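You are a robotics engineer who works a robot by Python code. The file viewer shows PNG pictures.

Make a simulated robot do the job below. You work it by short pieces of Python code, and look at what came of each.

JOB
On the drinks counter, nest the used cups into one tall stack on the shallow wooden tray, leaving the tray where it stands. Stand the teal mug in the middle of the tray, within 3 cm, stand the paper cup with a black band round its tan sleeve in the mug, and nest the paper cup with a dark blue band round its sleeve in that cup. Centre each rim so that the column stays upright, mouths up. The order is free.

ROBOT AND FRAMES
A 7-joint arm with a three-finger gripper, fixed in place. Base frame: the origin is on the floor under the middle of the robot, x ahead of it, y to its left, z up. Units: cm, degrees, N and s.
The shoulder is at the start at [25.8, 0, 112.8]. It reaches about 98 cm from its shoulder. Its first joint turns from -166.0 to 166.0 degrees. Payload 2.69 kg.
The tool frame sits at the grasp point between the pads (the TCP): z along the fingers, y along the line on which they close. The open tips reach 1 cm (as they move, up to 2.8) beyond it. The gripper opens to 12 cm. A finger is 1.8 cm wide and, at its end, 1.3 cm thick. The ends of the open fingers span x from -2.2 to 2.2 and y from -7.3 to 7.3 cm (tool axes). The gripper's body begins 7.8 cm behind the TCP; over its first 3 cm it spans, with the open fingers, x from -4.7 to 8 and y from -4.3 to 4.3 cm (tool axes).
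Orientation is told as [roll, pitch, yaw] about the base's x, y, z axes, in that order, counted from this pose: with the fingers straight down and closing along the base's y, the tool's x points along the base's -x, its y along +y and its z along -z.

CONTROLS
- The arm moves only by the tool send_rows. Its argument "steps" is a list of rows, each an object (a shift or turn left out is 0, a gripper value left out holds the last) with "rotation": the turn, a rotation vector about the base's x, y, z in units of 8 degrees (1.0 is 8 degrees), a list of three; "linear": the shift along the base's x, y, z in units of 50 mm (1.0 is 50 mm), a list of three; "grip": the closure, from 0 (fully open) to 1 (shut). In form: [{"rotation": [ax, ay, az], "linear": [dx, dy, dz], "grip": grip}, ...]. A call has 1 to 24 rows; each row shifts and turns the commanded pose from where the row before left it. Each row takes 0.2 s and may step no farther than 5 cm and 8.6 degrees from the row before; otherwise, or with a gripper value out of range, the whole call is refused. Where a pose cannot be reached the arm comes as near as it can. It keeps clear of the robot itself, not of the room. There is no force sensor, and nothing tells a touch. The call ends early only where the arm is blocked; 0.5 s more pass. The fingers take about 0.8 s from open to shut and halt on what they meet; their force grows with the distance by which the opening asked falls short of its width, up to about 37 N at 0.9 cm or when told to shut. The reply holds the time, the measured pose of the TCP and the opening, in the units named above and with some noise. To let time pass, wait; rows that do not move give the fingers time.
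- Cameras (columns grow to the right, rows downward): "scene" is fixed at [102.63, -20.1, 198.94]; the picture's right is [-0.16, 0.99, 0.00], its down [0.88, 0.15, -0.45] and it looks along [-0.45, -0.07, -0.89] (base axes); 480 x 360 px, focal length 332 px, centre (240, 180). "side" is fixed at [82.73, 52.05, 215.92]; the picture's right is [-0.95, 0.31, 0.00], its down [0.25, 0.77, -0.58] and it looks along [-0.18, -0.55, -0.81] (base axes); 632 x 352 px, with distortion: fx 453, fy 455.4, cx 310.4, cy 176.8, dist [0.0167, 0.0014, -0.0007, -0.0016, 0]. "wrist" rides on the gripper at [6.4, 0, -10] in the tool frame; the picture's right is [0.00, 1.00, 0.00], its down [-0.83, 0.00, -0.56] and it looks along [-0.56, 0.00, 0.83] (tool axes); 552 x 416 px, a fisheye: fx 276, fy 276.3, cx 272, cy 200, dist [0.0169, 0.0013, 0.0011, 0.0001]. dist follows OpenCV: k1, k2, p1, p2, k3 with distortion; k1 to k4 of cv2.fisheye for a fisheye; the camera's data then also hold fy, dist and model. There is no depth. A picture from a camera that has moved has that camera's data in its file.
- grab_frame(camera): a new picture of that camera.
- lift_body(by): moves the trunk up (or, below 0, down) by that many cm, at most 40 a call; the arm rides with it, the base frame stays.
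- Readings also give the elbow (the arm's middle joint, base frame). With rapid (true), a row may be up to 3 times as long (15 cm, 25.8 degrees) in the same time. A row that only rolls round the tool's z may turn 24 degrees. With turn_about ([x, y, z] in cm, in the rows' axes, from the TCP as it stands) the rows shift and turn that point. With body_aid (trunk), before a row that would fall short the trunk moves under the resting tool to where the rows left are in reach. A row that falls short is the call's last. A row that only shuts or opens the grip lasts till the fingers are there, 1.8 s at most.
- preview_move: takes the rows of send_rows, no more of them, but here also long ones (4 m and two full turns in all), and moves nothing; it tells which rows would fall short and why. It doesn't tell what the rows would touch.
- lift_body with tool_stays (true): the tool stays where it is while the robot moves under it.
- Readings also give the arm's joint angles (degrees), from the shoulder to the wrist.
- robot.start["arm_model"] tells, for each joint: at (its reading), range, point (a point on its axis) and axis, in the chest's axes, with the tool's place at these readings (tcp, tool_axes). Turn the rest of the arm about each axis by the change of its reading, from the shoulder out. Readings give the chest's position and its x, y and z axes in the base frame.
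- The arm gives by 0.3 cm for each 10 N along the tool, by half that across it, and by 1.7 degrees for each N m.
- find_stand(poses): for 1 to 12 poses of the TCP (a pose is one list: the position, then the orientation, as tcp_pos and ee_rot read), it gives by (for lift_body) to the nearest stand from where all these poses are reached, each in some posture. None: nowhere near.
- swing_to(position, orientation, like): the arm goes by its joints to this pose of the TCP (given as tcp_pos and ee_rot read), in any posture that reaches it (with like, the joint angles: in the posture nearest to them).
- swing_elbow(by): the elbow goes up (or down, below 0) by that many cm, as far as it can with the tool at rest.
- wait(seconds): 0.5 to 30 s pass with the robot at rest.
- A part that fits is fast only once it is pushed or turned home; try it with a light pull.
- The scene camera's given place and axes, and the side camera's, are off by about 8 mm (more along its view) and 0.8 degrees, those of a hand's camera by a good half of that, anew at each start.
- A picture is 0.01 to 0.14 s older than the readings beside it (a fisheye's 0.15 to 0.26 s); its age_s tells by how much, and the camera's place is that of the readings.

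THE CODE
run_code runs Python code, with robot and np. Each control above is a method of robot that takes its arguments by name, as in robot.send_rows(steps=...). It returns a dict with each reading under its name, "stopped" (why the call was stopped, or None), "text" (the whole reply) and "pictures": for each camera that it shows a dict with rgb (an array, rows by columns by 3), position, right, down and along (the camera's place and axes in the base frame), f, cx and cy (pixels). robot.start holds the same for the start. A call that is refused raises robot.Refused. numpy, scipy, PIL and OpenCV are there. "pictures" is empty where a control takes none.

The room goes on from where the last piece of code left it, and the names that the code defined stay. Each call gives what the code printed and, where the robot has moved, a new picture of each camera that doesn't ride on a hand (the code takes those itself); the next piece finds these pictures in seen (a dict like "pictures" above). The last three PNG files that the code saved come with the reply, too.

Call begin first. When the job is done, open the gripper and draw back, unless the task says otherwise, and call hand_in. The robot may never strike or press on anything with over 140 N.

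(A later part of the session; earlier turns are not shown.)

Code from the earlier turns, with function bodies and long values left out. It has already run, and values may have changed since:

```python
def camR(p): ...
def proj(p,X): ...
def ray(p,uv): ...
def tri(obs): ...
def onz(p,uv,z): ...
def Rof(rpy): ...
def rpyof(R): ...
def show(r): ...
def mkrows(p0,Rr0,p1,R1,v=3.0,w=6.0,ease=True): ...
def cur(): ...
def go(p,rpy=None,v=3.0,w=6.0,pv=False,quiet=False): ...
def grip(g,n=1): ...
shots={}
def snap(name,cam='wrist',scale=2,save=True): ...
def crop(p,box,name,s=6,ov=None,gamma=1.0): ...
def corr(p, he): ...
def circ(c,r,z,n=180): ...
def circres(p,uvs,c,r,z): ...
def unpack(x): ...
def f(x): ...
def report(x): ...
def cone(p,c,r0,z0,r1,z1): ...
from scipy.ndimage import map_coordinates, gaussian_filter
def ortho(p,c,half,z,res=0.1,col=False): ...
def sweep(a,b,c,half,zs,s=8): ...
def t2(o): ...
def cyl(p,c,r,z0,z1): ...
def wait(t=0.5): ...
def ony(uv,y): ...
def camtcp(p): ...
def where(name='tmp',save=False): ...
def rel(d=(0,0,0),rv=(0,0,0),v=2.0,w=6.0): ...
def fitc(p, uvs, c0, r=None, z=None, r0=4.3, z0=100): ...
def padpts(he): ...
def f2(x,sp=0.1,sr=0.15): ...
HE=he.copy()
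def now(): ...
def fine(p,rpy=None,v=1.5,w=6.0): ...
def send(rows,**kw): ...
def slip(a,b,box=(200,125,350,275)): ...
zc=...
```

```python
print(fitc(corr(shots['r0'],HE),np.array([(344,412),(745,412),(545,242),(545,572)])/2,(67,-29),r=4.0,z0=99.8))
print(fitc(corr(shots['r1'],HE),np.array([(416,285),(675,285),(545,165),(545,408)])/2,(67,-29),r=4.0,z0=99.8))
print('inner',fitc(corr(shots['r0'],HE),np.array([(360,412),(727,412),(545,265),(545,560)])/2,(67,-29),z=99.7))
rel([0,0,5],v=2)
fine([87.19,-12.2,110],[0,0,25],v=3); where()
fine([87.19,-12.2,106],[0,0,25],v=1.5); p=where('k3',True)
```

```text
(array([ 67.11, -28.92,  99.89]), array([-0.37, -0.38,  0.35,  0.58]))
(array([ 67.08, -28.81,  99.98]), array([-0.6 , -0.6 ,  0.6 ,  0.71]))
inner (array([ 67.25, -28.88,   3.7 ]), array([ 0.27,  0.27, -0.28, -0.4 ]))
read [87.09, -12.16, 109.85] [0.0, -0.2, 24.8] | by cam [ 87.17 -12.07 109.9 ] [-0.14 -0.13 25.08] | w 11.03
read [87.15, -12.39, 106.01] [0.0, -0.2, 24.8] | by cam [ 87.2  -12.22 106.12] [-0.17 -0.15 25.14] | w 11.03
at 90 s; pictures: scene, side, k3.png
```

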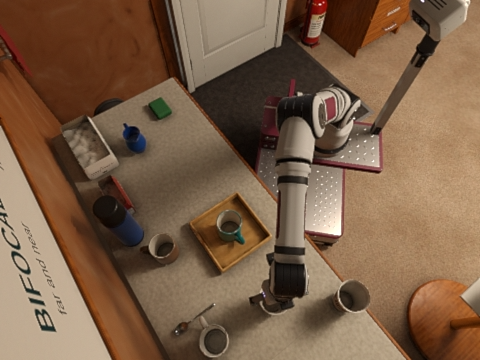

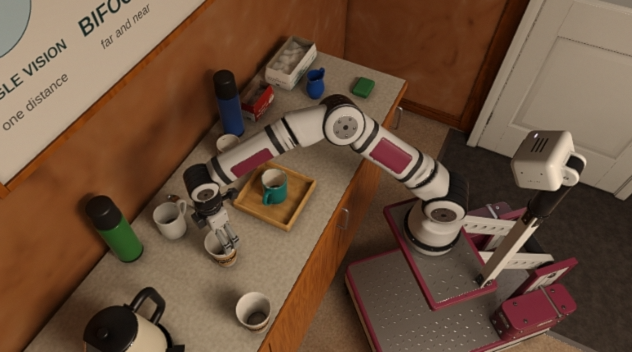

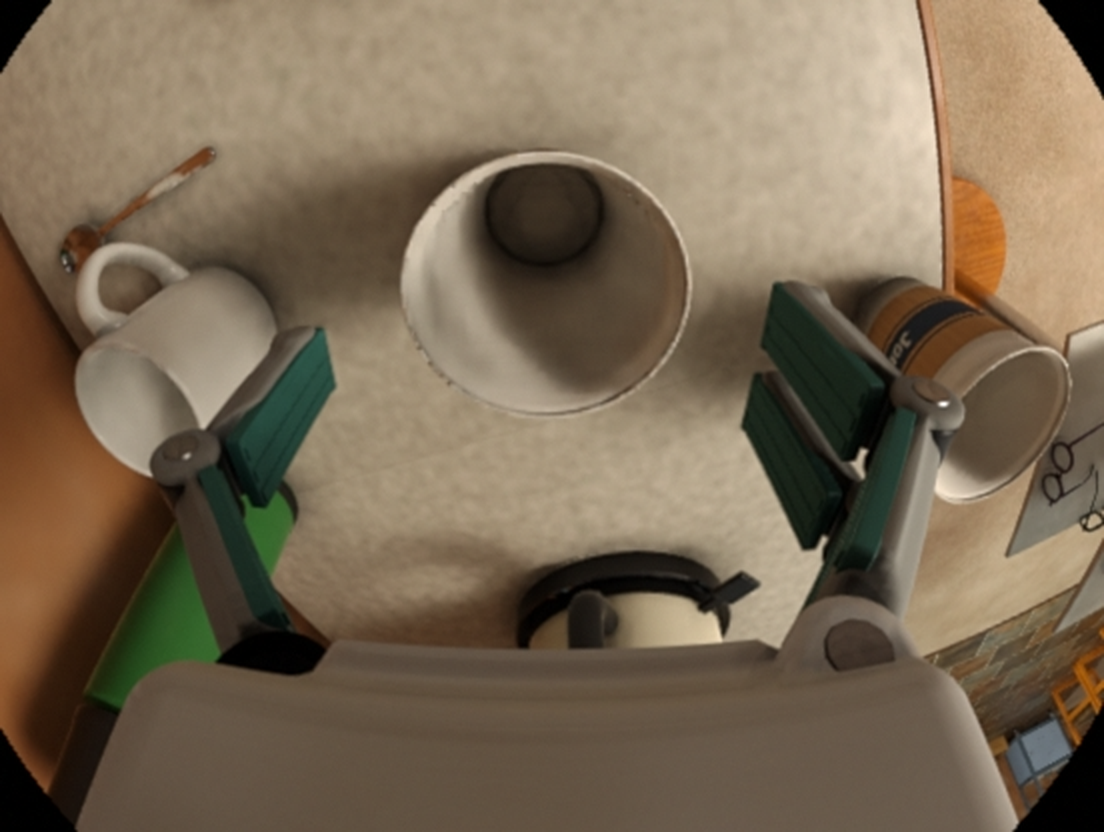

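```python
print(fitc(corr(shots['k3'],HE),np.array([(401,285),(692,285),(546,151),(546,418)])/2,(87,-12),r=4.5,z0=101))
fine([87.19,-12.2,100.8],[0,0,25],v=1.0); p=where('k4',True)
grip(0.20); grip(0.24); p=where('k5',True)
```

```text
(array([ 87.22, -12.12, 100.99]), array([ 0.1 ,  0.11, -0.1 , -0.13]))
read [87.31, -12.2, 100.77] [0.1, 0.5, 25.0] | by cam [ 87.27 -12.07 100.6 ] [ 0.12  0.4  25.07] | w 11.03
{'clock': 93.3, 'tcp_pos': [87.27, -12.08, 100.74], 'ee_rot': [0.1, 0.5, 25.0], 'grip_width': 9.57, 'joint angles': [30.7, 48.8, 35.1, 74.7, -28.5, 65.7, -17.8], 'elbow': [54.27, -14.14, 136.19], 'stopped': None}
{'clock': 93.9, 'tcp_pos': [87.27, -12.12, 100.76], 'ee_rot': [0.2, 0.5, 25.0], 'grip_width': 9.17, 'joint angles': [30.7, 48.8, 35.1, 74.6, -28.5, 65.8, -17.9], 'elbow': [54.34, -14.14, 136.01], 'stopped': None}
read [87.27, -12.11, 100.75] [0.2, 0.6, 25.0] | by cam [ 87.28 -12.09 100.64] [ 0.16  0.48 25.2 ] | w 9.17
at 94 s; pictures: scene, side, k4.png, k5.png
```

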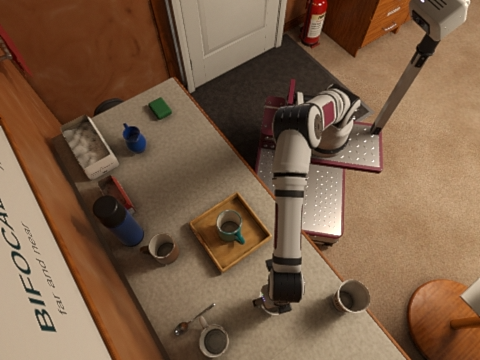

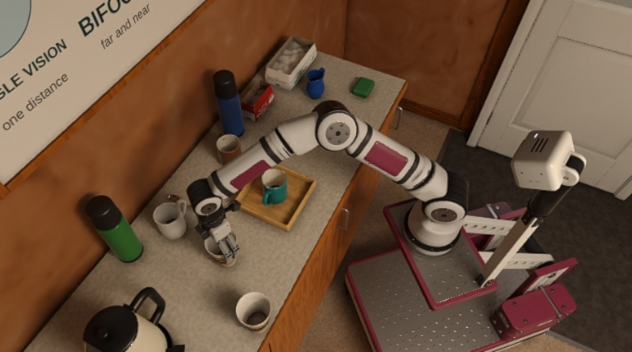

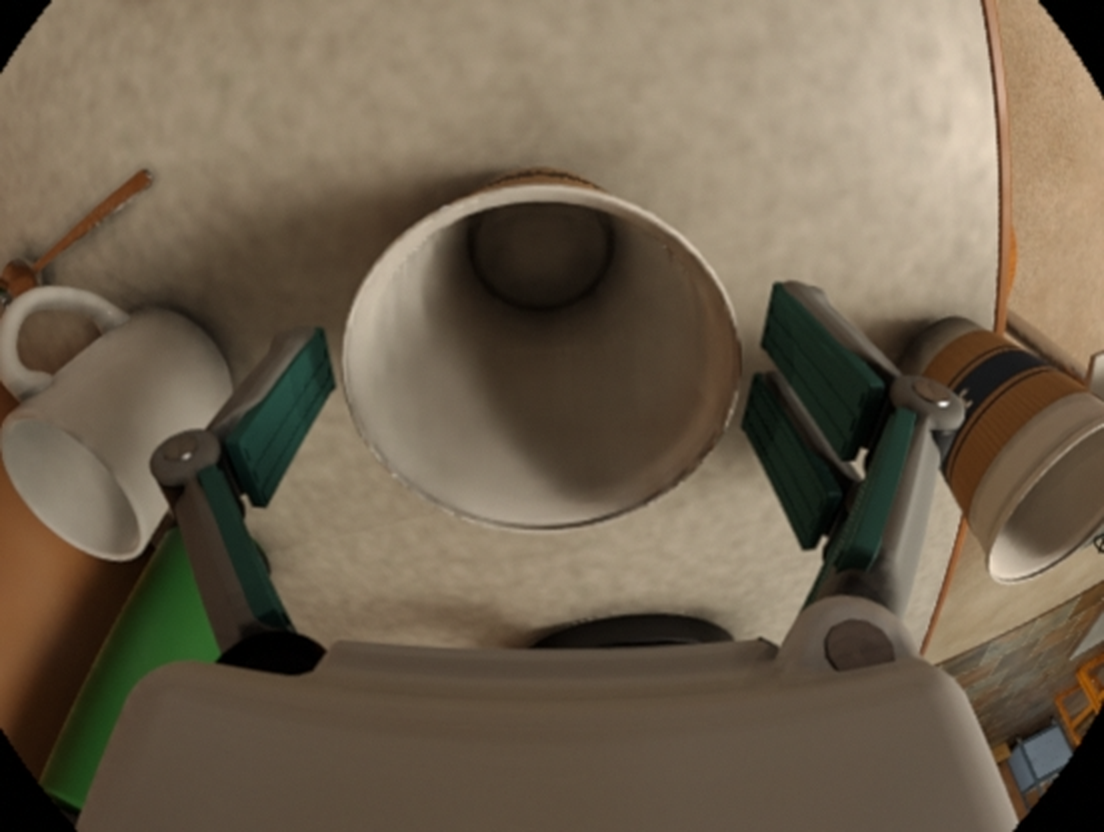

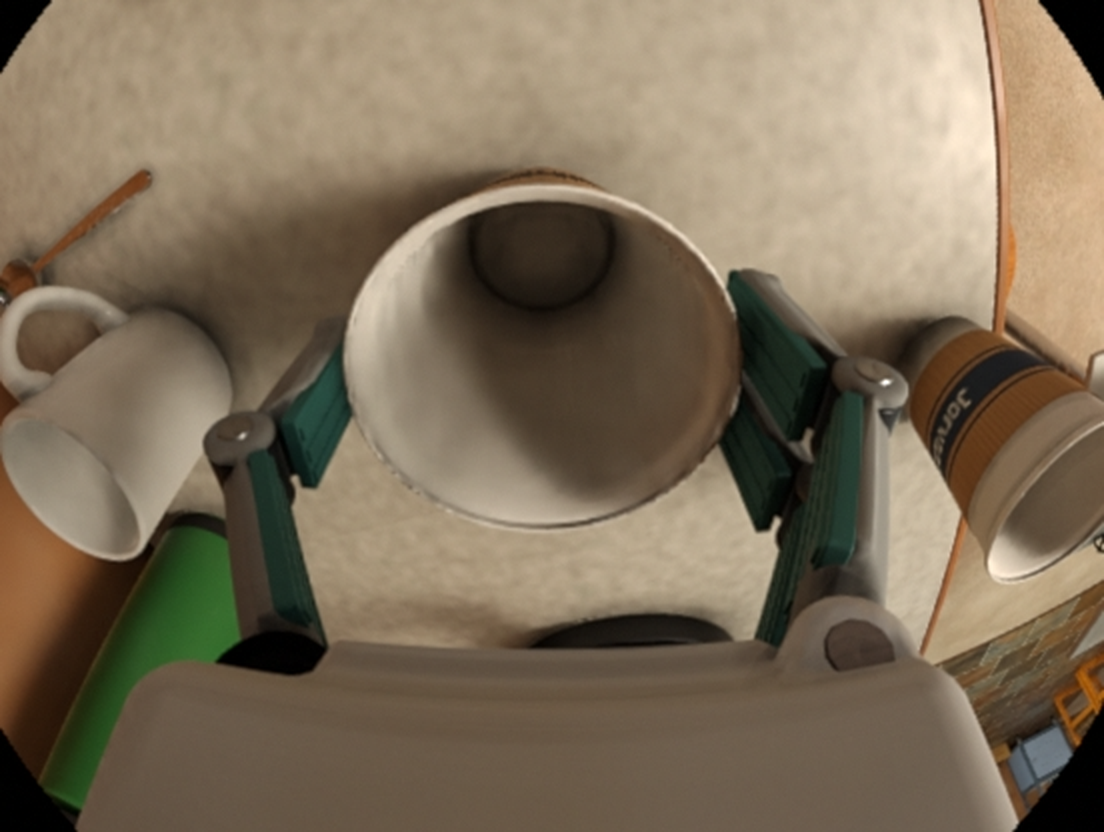

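```python
grip(0.292); p=where('k6',True)
rel([0,0,1.0],v=0.3); p=where('k7',True); print(slip('k6','k7',(190,95,355,255)))
```

```text
{'clock': 95.0, 'tcp_pos': [87.24, -12.26, 100.84], 'ee_rot': [0.1, 0.6, 24.9], 'grip_width': 8.6, 'joint angles': [30.7, 48.8, 35.1, 74.5, -28.5, 65.9, -17.9], 'elbow': [54.14, -14.2, 135.88], 'stopped': None}
read [87.26, -12.19, 100.69] [0.2, 0.6, 25.0] | by cam [ 87.27 -12.11 100.66] [ 0.18  0.53 25.2 ] | w 8.5
read [87.15, -12.12, 101.74] [0.2, 0.6, 25.0] | by cam [ 87.22 -12.18 101.63] [ 0.2   0.53 25.07] | w 8.51
[-0.09  0.42]
at 97 s; pictures: scene, side, k6.png, k7.png
```

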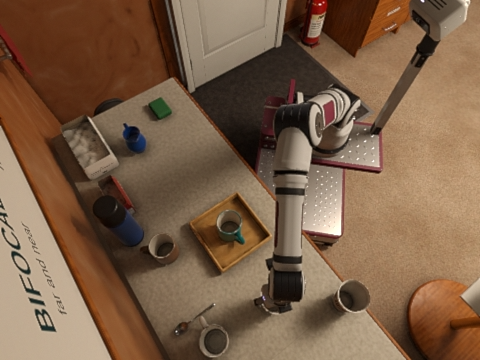

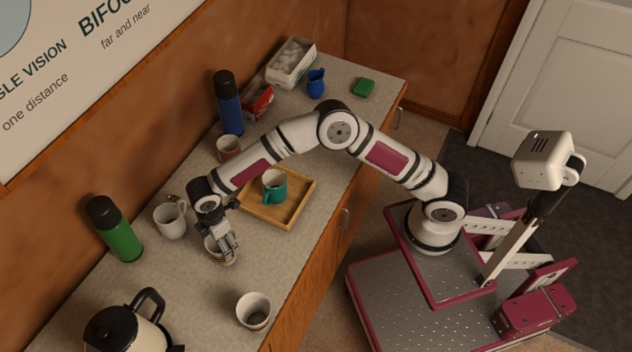

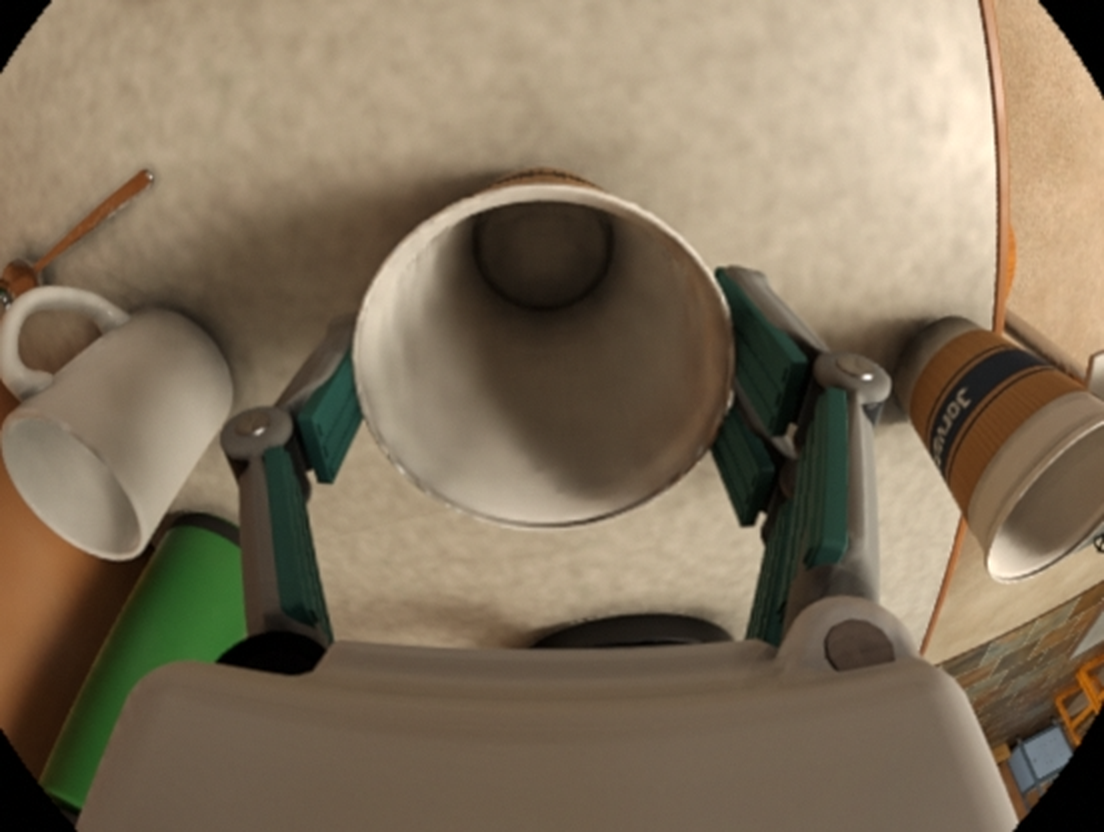

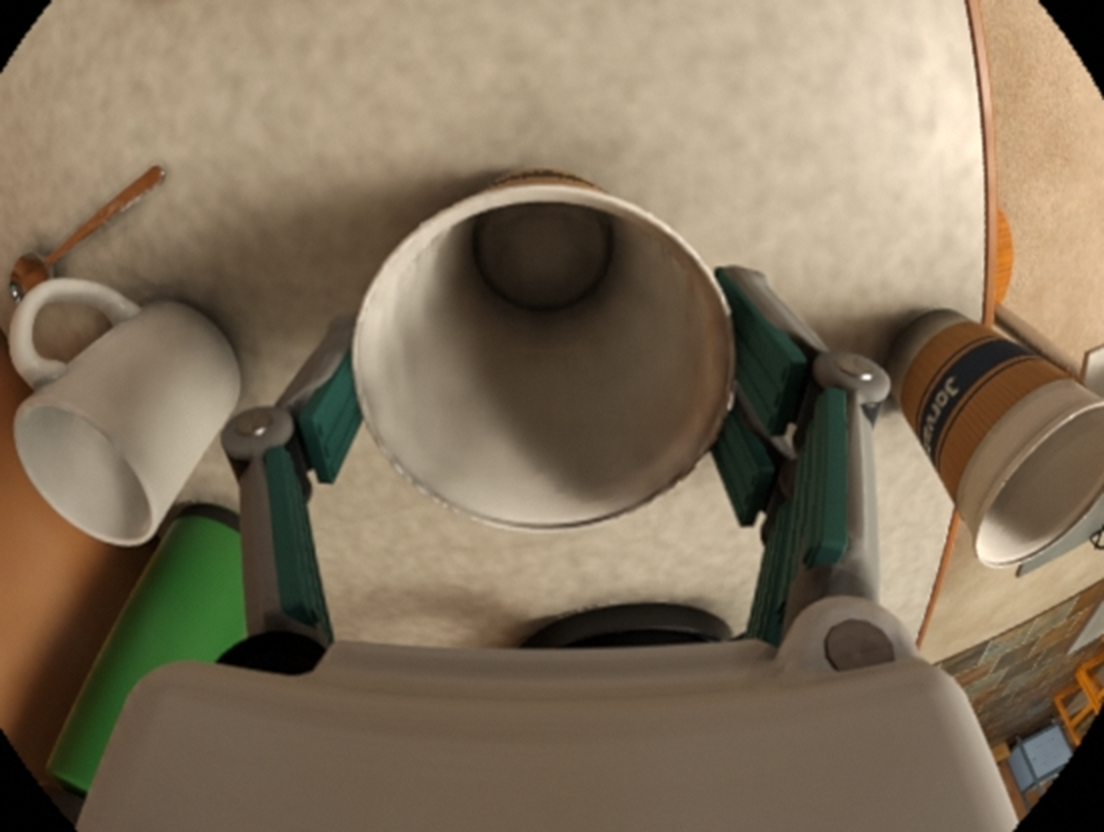

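```python
box=(190,95,355,255)
rel([0,0,4],v=0.8); p=where('k8',False); print(slip('k6','k8',box))
assert abs(slip('k6','k8',box)).max()<2.5
rel([0,0,8],v=1.2); p=where('k9',False); print(slip('k6','k9',box))
assert abs(slip('k6','k9',box)).max()<2.5
ORI=[0.18,0.53,25.15]
fine([67.17,-28.87,113.6],ORI,v=1.5); p=where('k10',True); print(slip('k6','k10',box))
```

```text
read [87.24, -12.23, 105.95] [0.2, 0.6, 25.0] | by cam [ 87.13 -12.23 105.91] [ 0.2   0.52 25.16] | w 8.51
[-0.02  0.42]
read [87.32, -12.21, 113.8] [0.2, 0.6, 24.9] | by cam [ 87.33 -12.17 113.83] [ 0.12  0.48 25.11] | w 8.51
[-0.15  0.61]
read [67.02, -28.89, 113.63] [0.2, 0.6, 25.0] | by cam [ 67.03 -28.86 113.74] [ 0.27  0.5  25.07] | w 8.51
[-0.14  0.73]
at 107 s; pictures: scene, side, k10.png
```

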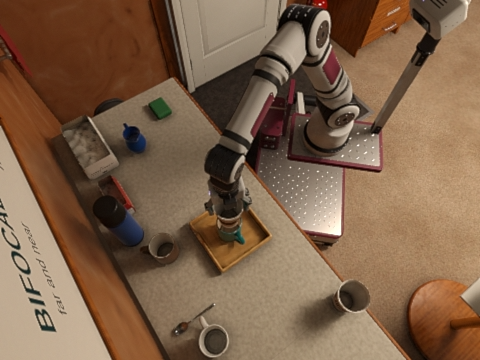

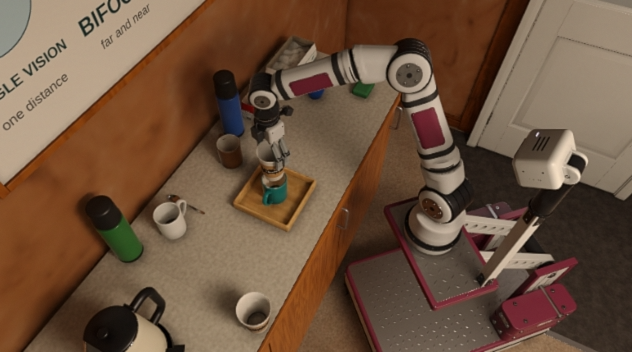

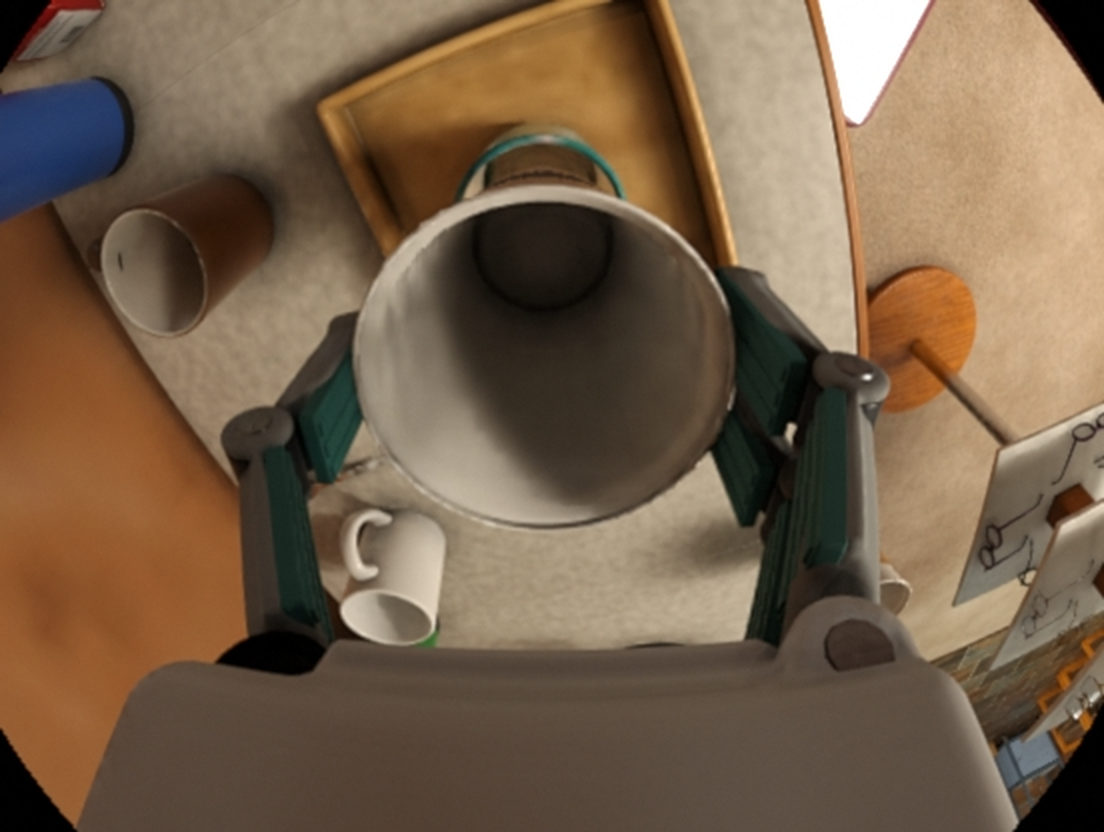

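```python
pc=corr(shots['k10'],HE)
print('mug',fitc(pc,np.array([(456,198),(541,133),(626,196),(480,157),(601,156)])/2,(67,-29),r=4.0,z=99.9))
fl=np.array([(472,243),(613,243),(543,311)])/2
print('floor at grasp',fitc(corr(shots['k6'],HE),fl,(87,-12),z=90.4))
t,R=camtcp(shots['k10']); print('floor now',fitc(pc,fl,(67,-29),z=90.4+t[2]-100.66))
fine([67.15,-28.87,111.2],ORI,v=0.8); p=where('k11',False); print(slip('k10','k11',box))
fine([67.15,-28.87,107.5],v=0.6); p=where('k12',True); print(slip('k10','k12',box))
```

```text
mug (array([ 66.97, -28.92]), array([-0.46,  0.32, -0.37,  0.02, -0.1 ]))
floor at grasp (array([ 87.25, -12.12,   2.75]), array([-0., -0.,  0.]))
floor now (array([ 67.  , -28.86,   2.75]), array([-0., -0.,  0.]))
read [67.14, -28.84, 111.12] [0.2, 0.6, 25.0] | by cam [ 67.24 -28.97 111.03] [ 0.19  0.45 25.14] | w 8.51
[ 0.04 -0.01]
read [67.06, -28.82, 107.54] [0.2, 0.6, 25.0] | by cam [ 67.07 -28.86 107.56] [ 0.27  0.51 25.11] | w 8.51
[ 0.02 -0.03]
at 112 s; pictures: scene, side, k12.png
```

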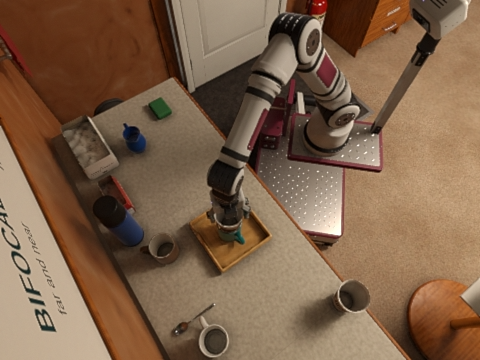

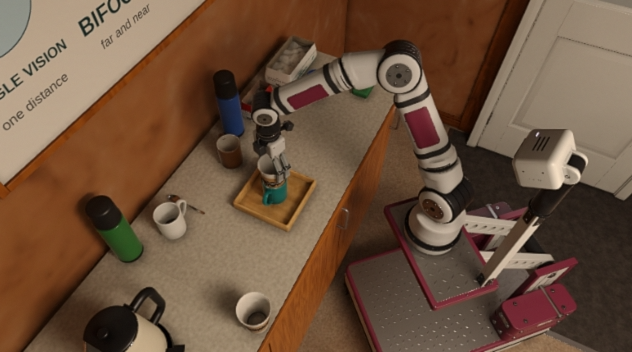

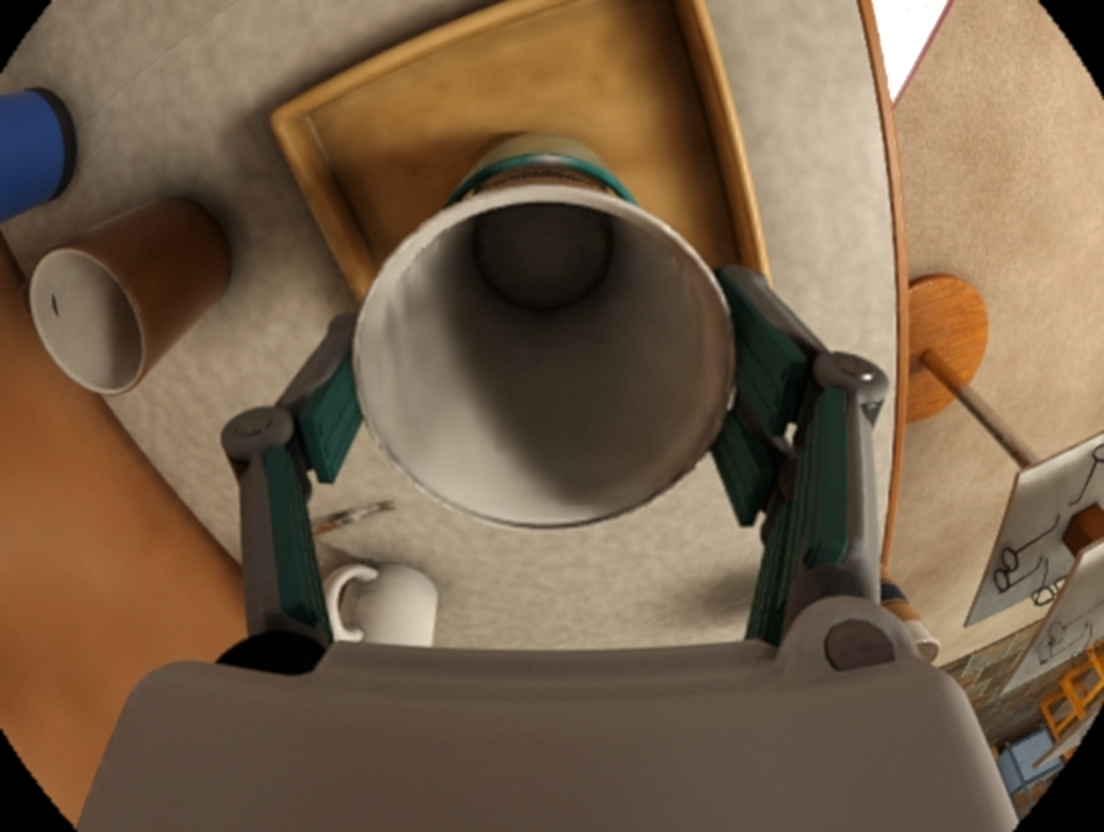

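```python
def prof_shift(a,b,sl,axis):
    A=shots[a]['rgb'][sl].astype(float).mean(2).mean(axis); B=shots[b]['rgb'][sl].astype(float).mean(2).mean(axis)
    A=np.gradient(gaussian_filter(A,0.7)); B=np.gradient(gaussian_filter(B,0.7)); x=np.arange(len(A)); ss=np.arange(-5,5.01,0.05)
    c=[np.corrcoef(A[5:-5],map_coordinates(B,[x[5:-5]+s],order=3,mode='nearest'))[0,1] for s in ss]
    return round(float(ss[np.argmax(c)]),2)
def track(a,b,near=101,floor=155,far=262,fy=122,fx=(237,306)):
    return dict(near=prof_shift(a,b,np.s_[near-9:near+10,264:280],1),floor=prof_shift(a,b,np.s_[floor-11:floor+11,266:278],1),far=prof_shift(a,b,np.s_[far-11:far+11,264:280],1),
      fl=prof_shift(a,b,np.s_[fy-5:fy+5,fx[0]-11:fx[0]+11],0),fr=prof_shift(a,b,np.s_[fy-5:fy+5,fx[1]-11:fx[1]+11],0))
for i in range(14):
    rel([0,0,-0.3 if i else -0.8],v=0.4); p=where('e',True); tr=track('k12','e'); print('   ',tr)
    if max(abs(v) for v in tr.values())>1.0: break
```

```text
read [66.98, -28.77, 106.7] [0.2, 0.6, 25.0] | by cam [ 67.03 -28.96 106.9 ] [ 0.15  0.53 25.14] | w 8.53
    {'near': 2.05, 'floor': -0.3, 'far': 2.15, 'fl': -1.3, 'fr': -0.55}
at 113 s; pictures: scene, side, e.png
```

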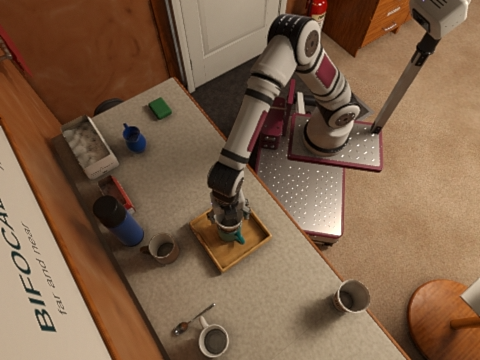

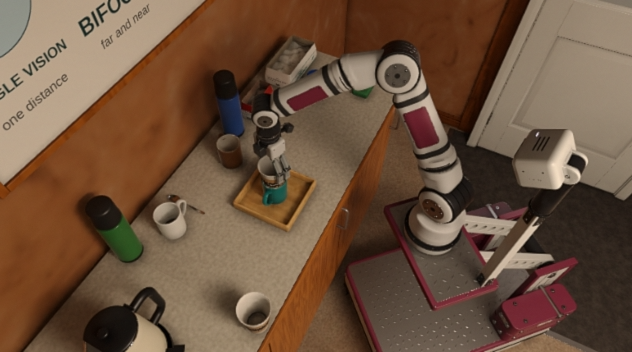

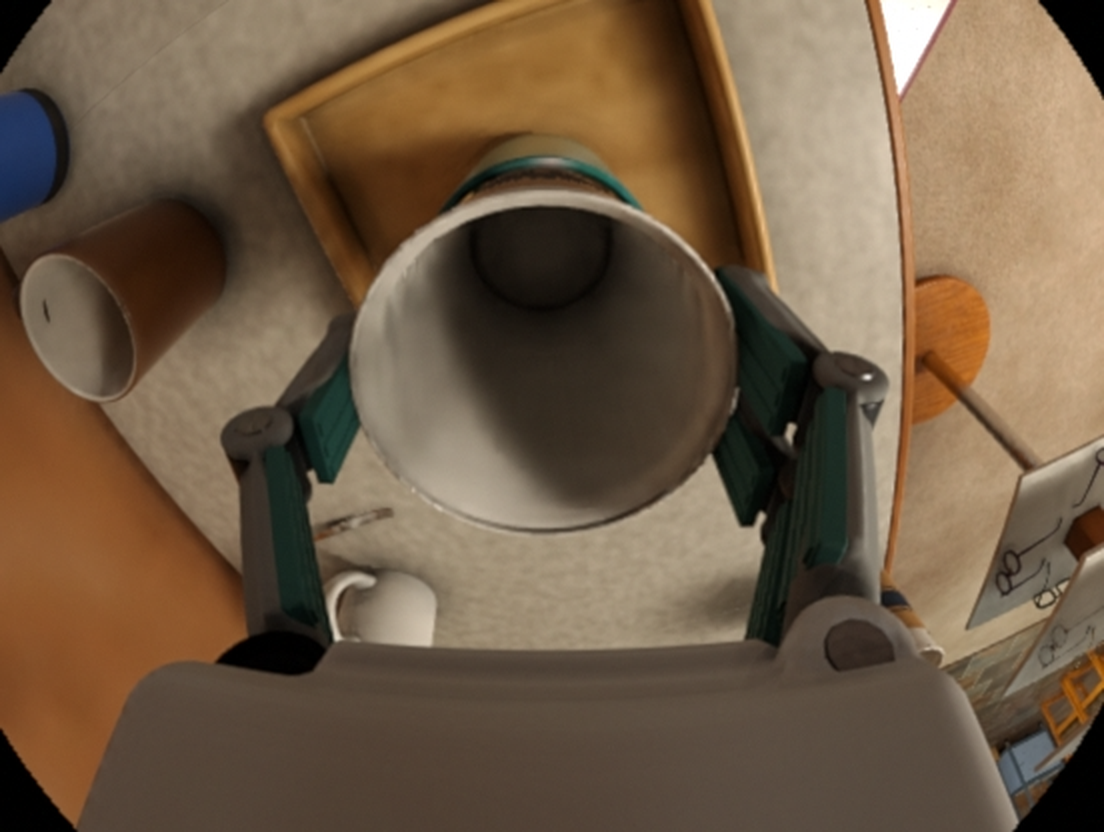

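```python
shots['e0']=shots['e']
rel([0,0,-0.25],v=0.4); p=where('e1',True); print('   ',track('k12','e1'), track('e0','e1'))
s1=snap('s1','side',save=False); crop(s1,(235,125,315,225),'a',9,gamma=0.7)
def outer(n,uv,r):
    return fitc(corr(shots[n],HE),np.array(uv)/2,(67,-29),r=r,z0=107)
crop(shots['e1'],(190,55,355,175),'b',7,gamma=0.6);
```

```text
read [67.09, -28.84, 106.54] [0.2, 0.6, 25.0] | by cam [ 67.17 -28.89 106.6 ] [ 0.21  0.52 25.11] | w 8.56
    {'near': 4.05, 'floor': -0.2, 'far': 4.25, 'fl': -0.65, 'fr': 1.25} {'near': 2.0, 'floor': 0.1, 'far': 2.1, 'fl': 0.7, 'fr': 1.85}
at 114 s; pictures: scene, side, e1.png, a.png, b.png
```

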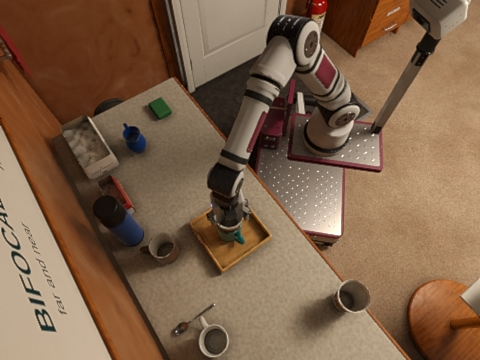

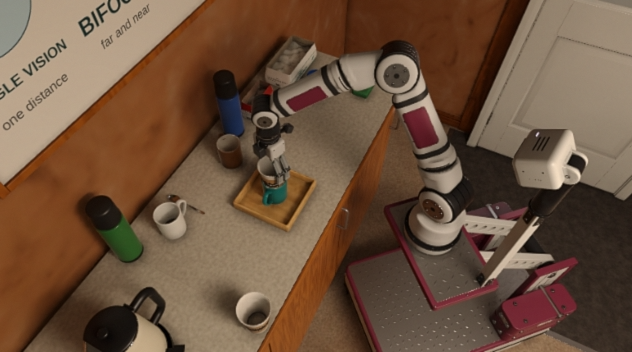

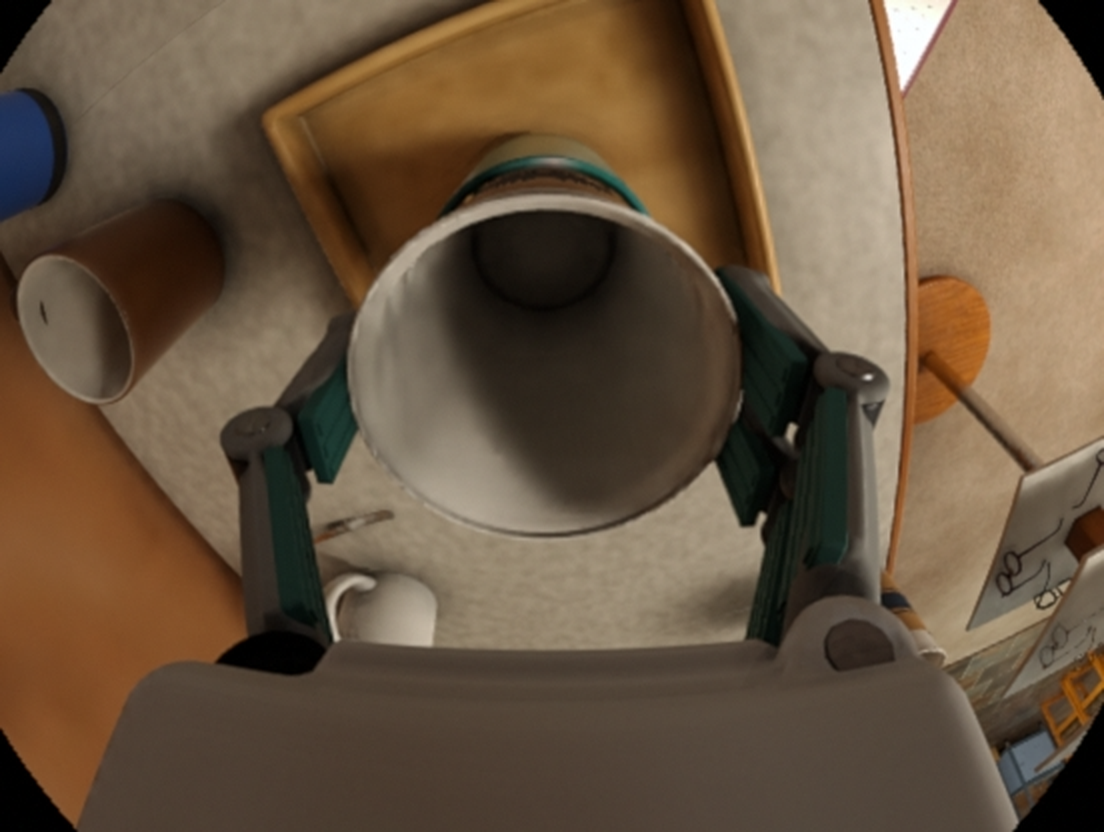

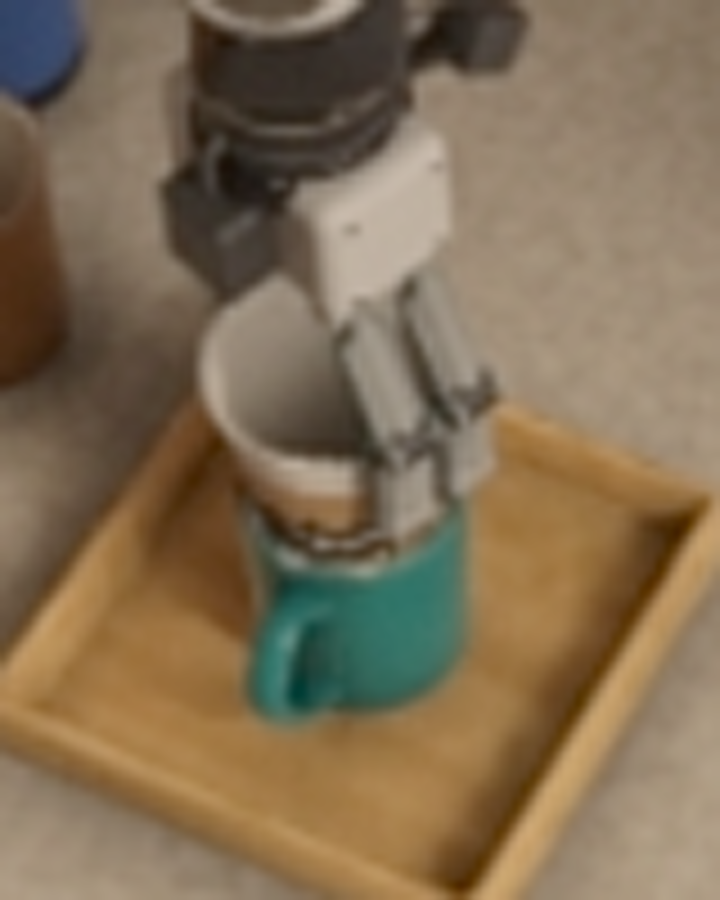

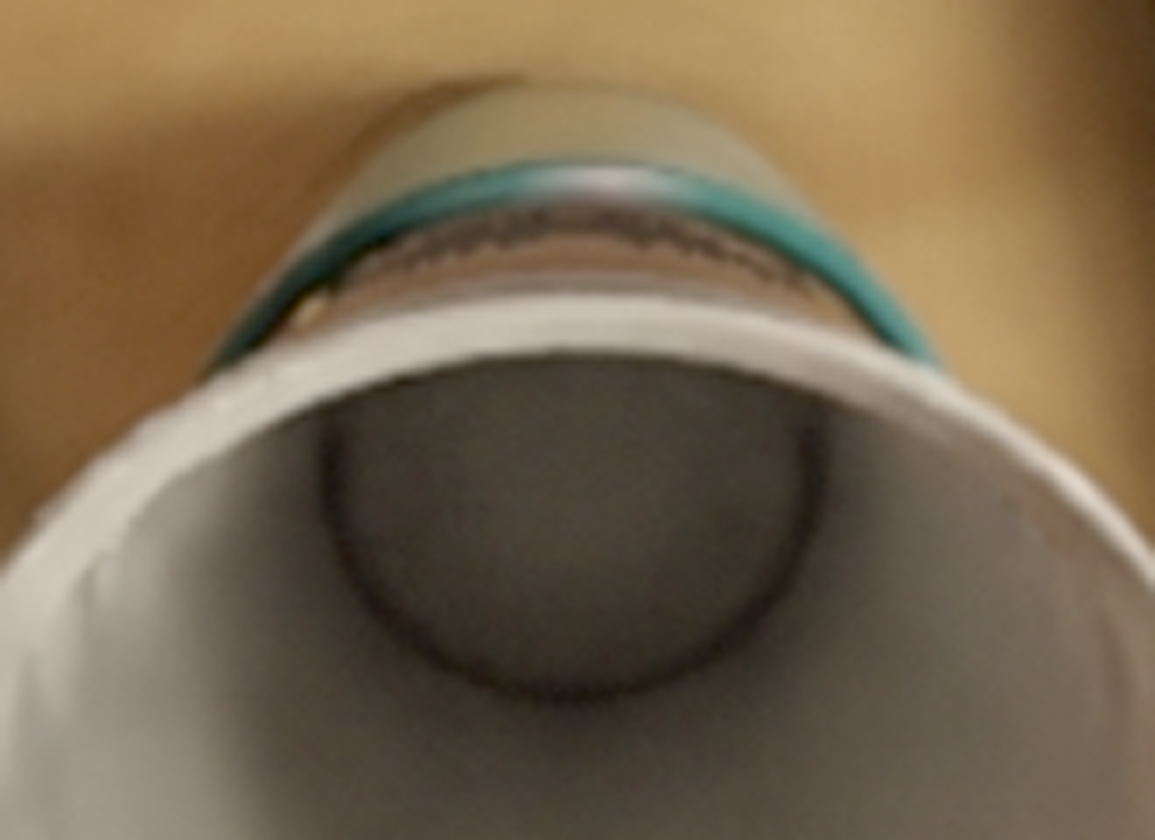

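```python
def inplane(p,pts_rim_near,pts_rim_far,Dx):
    # near and far rim edge rays, diameter Dx along the view direction, level rim -> centre
    a=ray(p,pts_rim_near); b=ray(p,pts_rim_far); a=a/-a[2]; b=b/-b[2]
    h=Dx/np.linalg.norm((b-a)[:2]); return p['position']+h*(a+b)/2
def cuppose(n,near,far,lr,floor,fl,fr,Dx,depth=10.6):
    p=corr(shots[n],HE); c=inplane(p,(lr,near),(lr,far),Dx)
    x,_=fitc(p,[(fl,122),(fr,122),((fl+fr)/2,floor)],c[:2],r=2.75,z=c[2]-depth)
    return c,x,np.degrees((c[:2]-x)/depth)
p6=corr(shots['k6'],HE); Dx=np.linalg.norm(onz(p6,(272.2,92),101)-onz(p6,(272.2,265.5),101)); print('Dx',Dx)
for n in ['k6','k12','e0','e1']:
    tr=track('k6',n); print(n,tr,cuppose(n,92+tr['near'],265.5+tr['far'],272.3,155.5+tr['floor'],236+tr['fl'],306.5+tr['fr'],Dx))
pc=corr(shots['e1'],HE)
print('mug',fitc(pc,np.array([(190+205/7,55+375/7),(190+572/7,55+158/7),(190+945/7,55+372/7),(190+350/7,55+226/7),(190+800/7,55+226/7)]),(67,-29),r=4.0,z=99.9))
```

```text
Dx 8.880732950300473
k6 {'near': -0.0, 'floor': -0.0, 'far': -0.0, 'fl': -0.0, 'fr': -0.0} (array([ 87.13, -12.17, 101.  ]), array([ 87.25, -12.12]), array([-0.65, -0.28]))
k12 {'near': 0.6, 'floor': 0.3, 'far': 0.7, 'fl': -0.05, 'fr': -0.0} (array([ 66.94, -28.92, 107.94]), array([ 67.06, -28.85]), array([-0.61, -0.35]))
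e0 {'near': 2.65, 'floor': -0.0, 'far': 2.8, 'fl': -1.4, 'fr': -0.55} (array([ 66.95, -28.99, 107.38]), array([ 66.98, -29.07]), array([-0.18,  0.42]))
e1 {'near': 4.65, 'floor': 0.1, 'far': 4.9, 'fl': -0.7, 'fr': 1.3} (array([ 67.14, -28.9 , 107.18]), array([ 67.04, -28.92]), array([0.53, 0.1 ]))
mug (array([ 67.05, -28.88]), array([-0.28,  0.68, -0.2 , -0.18, -0.31]))
at 114 s; pictures: none, as the robot has not moved
```

```python
rel([-0.15,-0.05,0],v=0.3); p=where('e2',False)
tr=track('k6','e2'); print(tr); tr2=track('e1','e2'); print(tr2)
grip(0.24); grip(0.08); p=where('e3',True)
```

```text
read [67.06, -28.89, 106.46] [0.2, 0.6, 25.0] | by cam [ 66.9  -28.95 106.5 ] [ 0.07  0.55 25.16] | w 8.61
{'near': 5.0, 'floor': 1.6, 'far': 5.0, 'fl': -2.1, 'fr': 0.35}
{'near': 0.8, 'floor': 1.5, 'far': 1.35, 'fl': -1.35, 'fr': -0.95}
{'clock': 115.3, 'tcp_pos': [67.0, -29.0, 106.7], 'ee_rot': [0.0, 0.1, 25.0], 'grip_width': 9.12, 'joint angles': [63.7, 28.5, 38.4, 100.9, -20.6, 57.8, -42.4], 'elbow': [37.76, -18.24, 145.66], 'stopped': None}
{'clock': 115.9, 'tcp_pos': [66.9, -28.96, 106.38], 'ee_rot': [0.1, 0.1, 25.0], 'grip_width': 11.01, 'joint angles': [63.7, 28.7, 38.3, 100.9, -20.7, 57.7, -42.4], 'elbow': [37.6, -17.86, 145.51], 'stopped': None}
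read [66.9, -28.96, 106.39] [0.1, 0.2, 25.0] | by cam [ 66.89 -29.05 106.49] [ 0.05  0.1  25.18] | w 11.01
at 116 s; pictures: scene, side, e3.png
```

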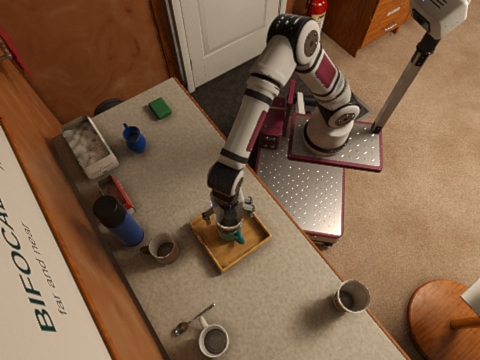

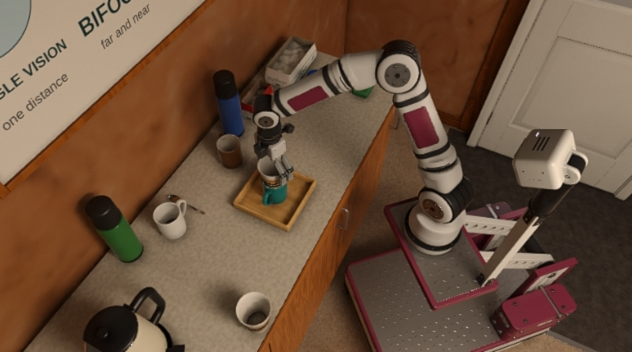

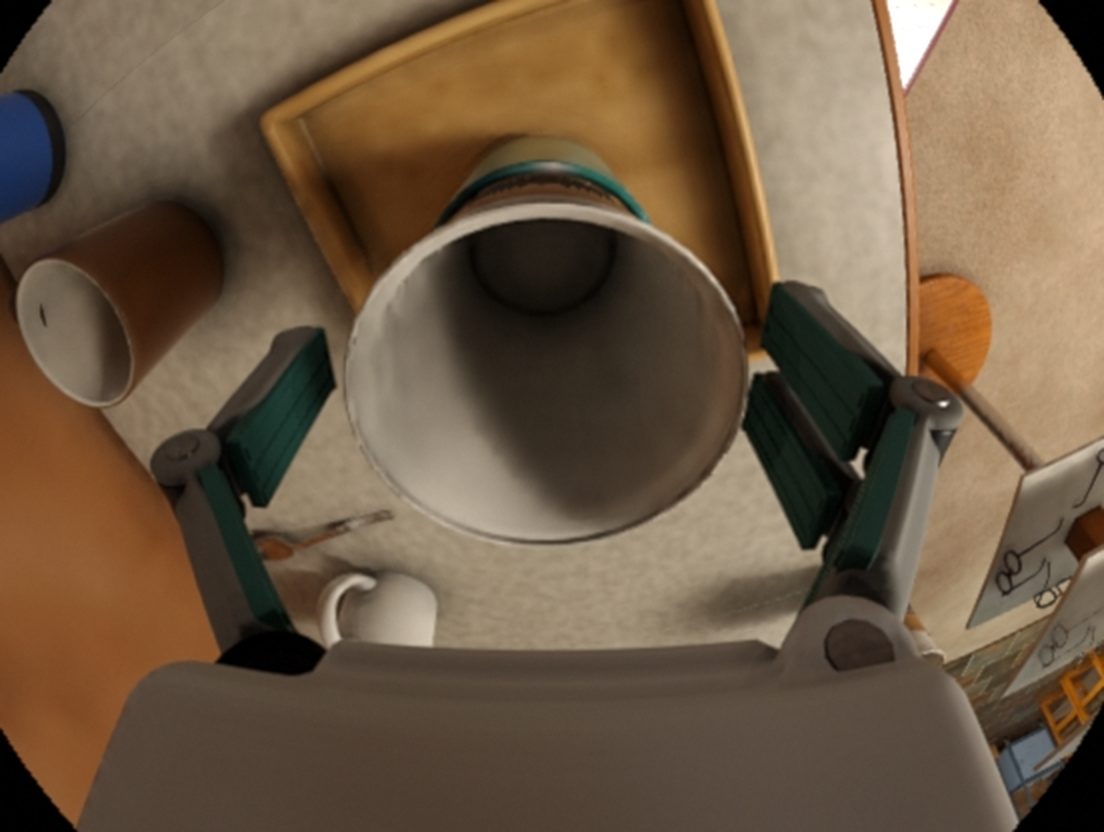

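```python
print('k4 ref',fitc(corr(shots['k4'],HE),np.array([(342,360),(742,360),(542,184),(542,532)])/2,(87,-12),r=4.5,z0=101))
print('e3',fitc(corr(shots['e3'],HE),np.array([(344,372),(748,372),(546,202),(546,546)])/2,(67,-29),r=4.5,z0=107))
rel([0,0,7],v=1.2); p=where('e4',True)
fine([56,-34,113],[0,-25,25],v=2,w=5); p=where('e5',True)
```

```text
k4 ref (array([ 87.22, -12.15, 100.85]), array([-0.08, -0.08,  0.08,  0.12]))
e3 (array([ 67.04, -28.93, 107.04]), array([-0.02, -0.02,  0.02,  0.02]))
read [66.9, -28.99, 113.52] [0.1, 0.2, 25.0] | by cam [ 66.88 -28.94 113.48] [ 0.1   0.08 25.01] | w 11.01
read [56.02, -33.79, 113.11] [0.0, -24.6, 24.7] | by cam [ 55.96 -33.91 113.11] [ -0.18 -24.75  25.09] | w 11.01
at 122 s; pictures: scene, side, e4.png, e5.png
```

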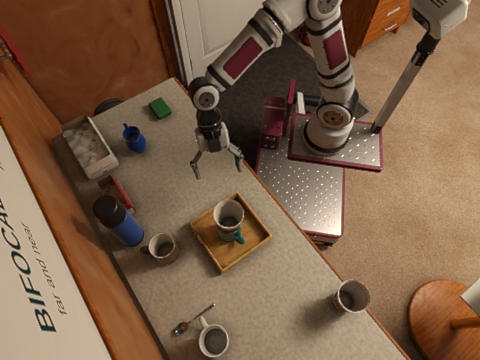

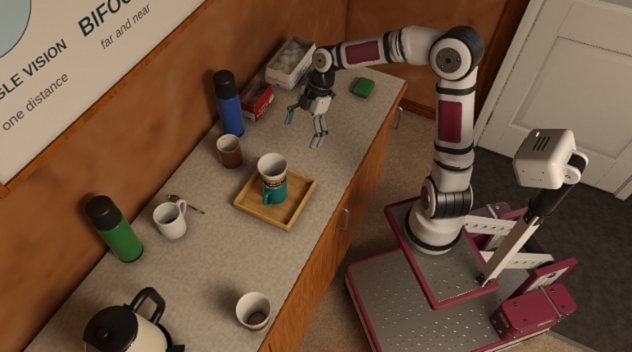

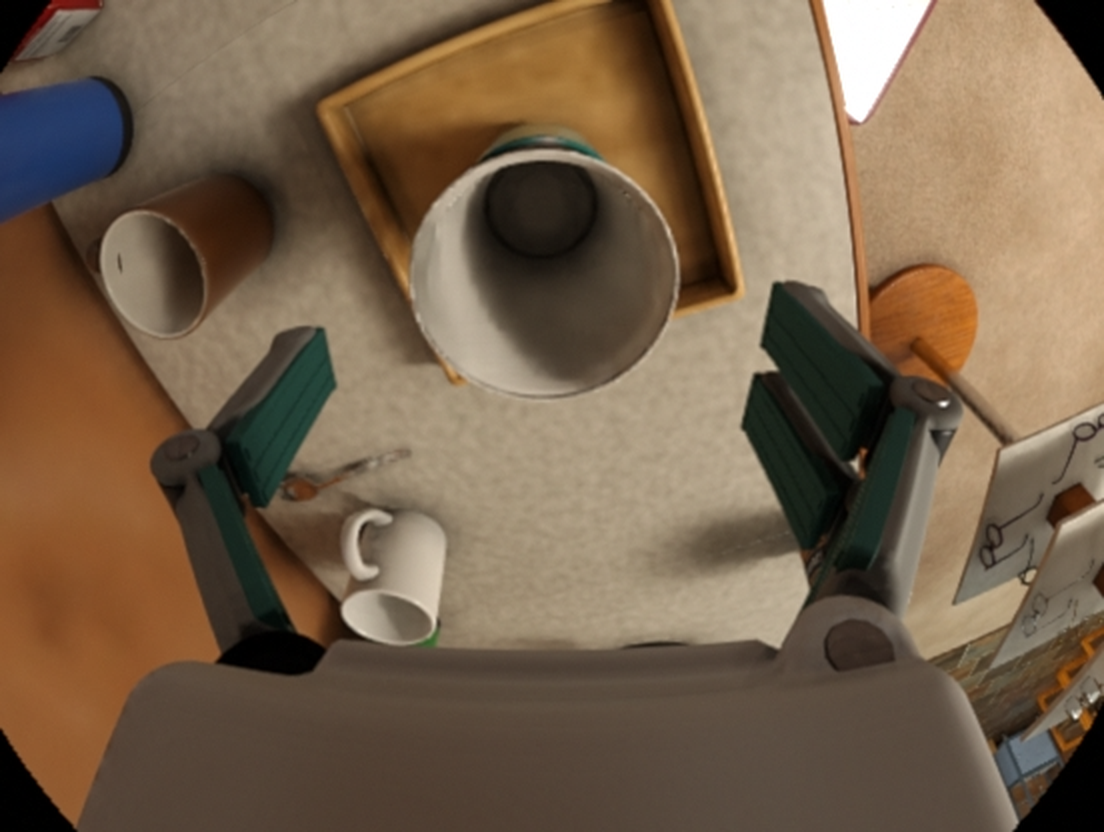

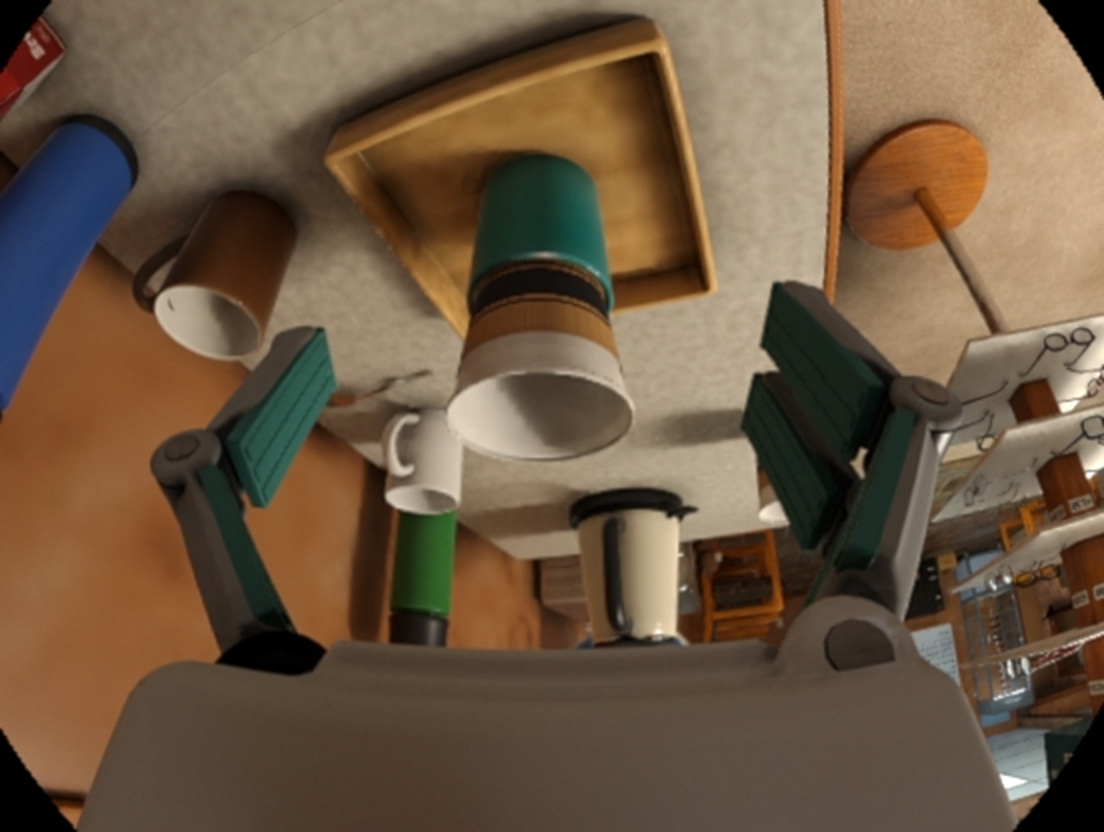

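```python
print('e4',fitc(corr(shots['e4'],HE),np.array([(410,275),(680,275),(545,148),(545,400)])/2,(67,-29),r=4.5,z0=107))
print('e5',fitc(corr(shots['e5'],HE),np.array([(446,415),(636,412),(541,369),(541,461)])/2,(67,-29),r=4.5,z0=107))
fine([58,-30,118],[0,0,25],v=2,w=5)
fine([83.02,9.37,114],[0,0,25],v=3); where()
fine([83.02,9.37,106],[0,0,25],v=1.5); p=where('b3',True)
```

```text
e4 (array([ 67.  , -28.82, 106.99]), array([-0.17, -0.17,  0.17,  0.2 ]))
e5 (array([ 67.37, -28.69, 107.02]), array([ 0.22,  0.22, -0.4 , -0.5 ]))
read [82.86, 9.47, 114.07] [-0.2, -0.1, 25.0] | by cam [ 83.06   9.44 113.96] [-0.07 -0.08 25.38] | w 11.01
read [82.95, 9.33, 106.09] [0.0, 0.0, 24.6] | by cam [ 82.82   9.37 106.05] [-0.04 -0.07 24.72] | w 11.01
at 131 s; pictures: scene, side, b3.png
```

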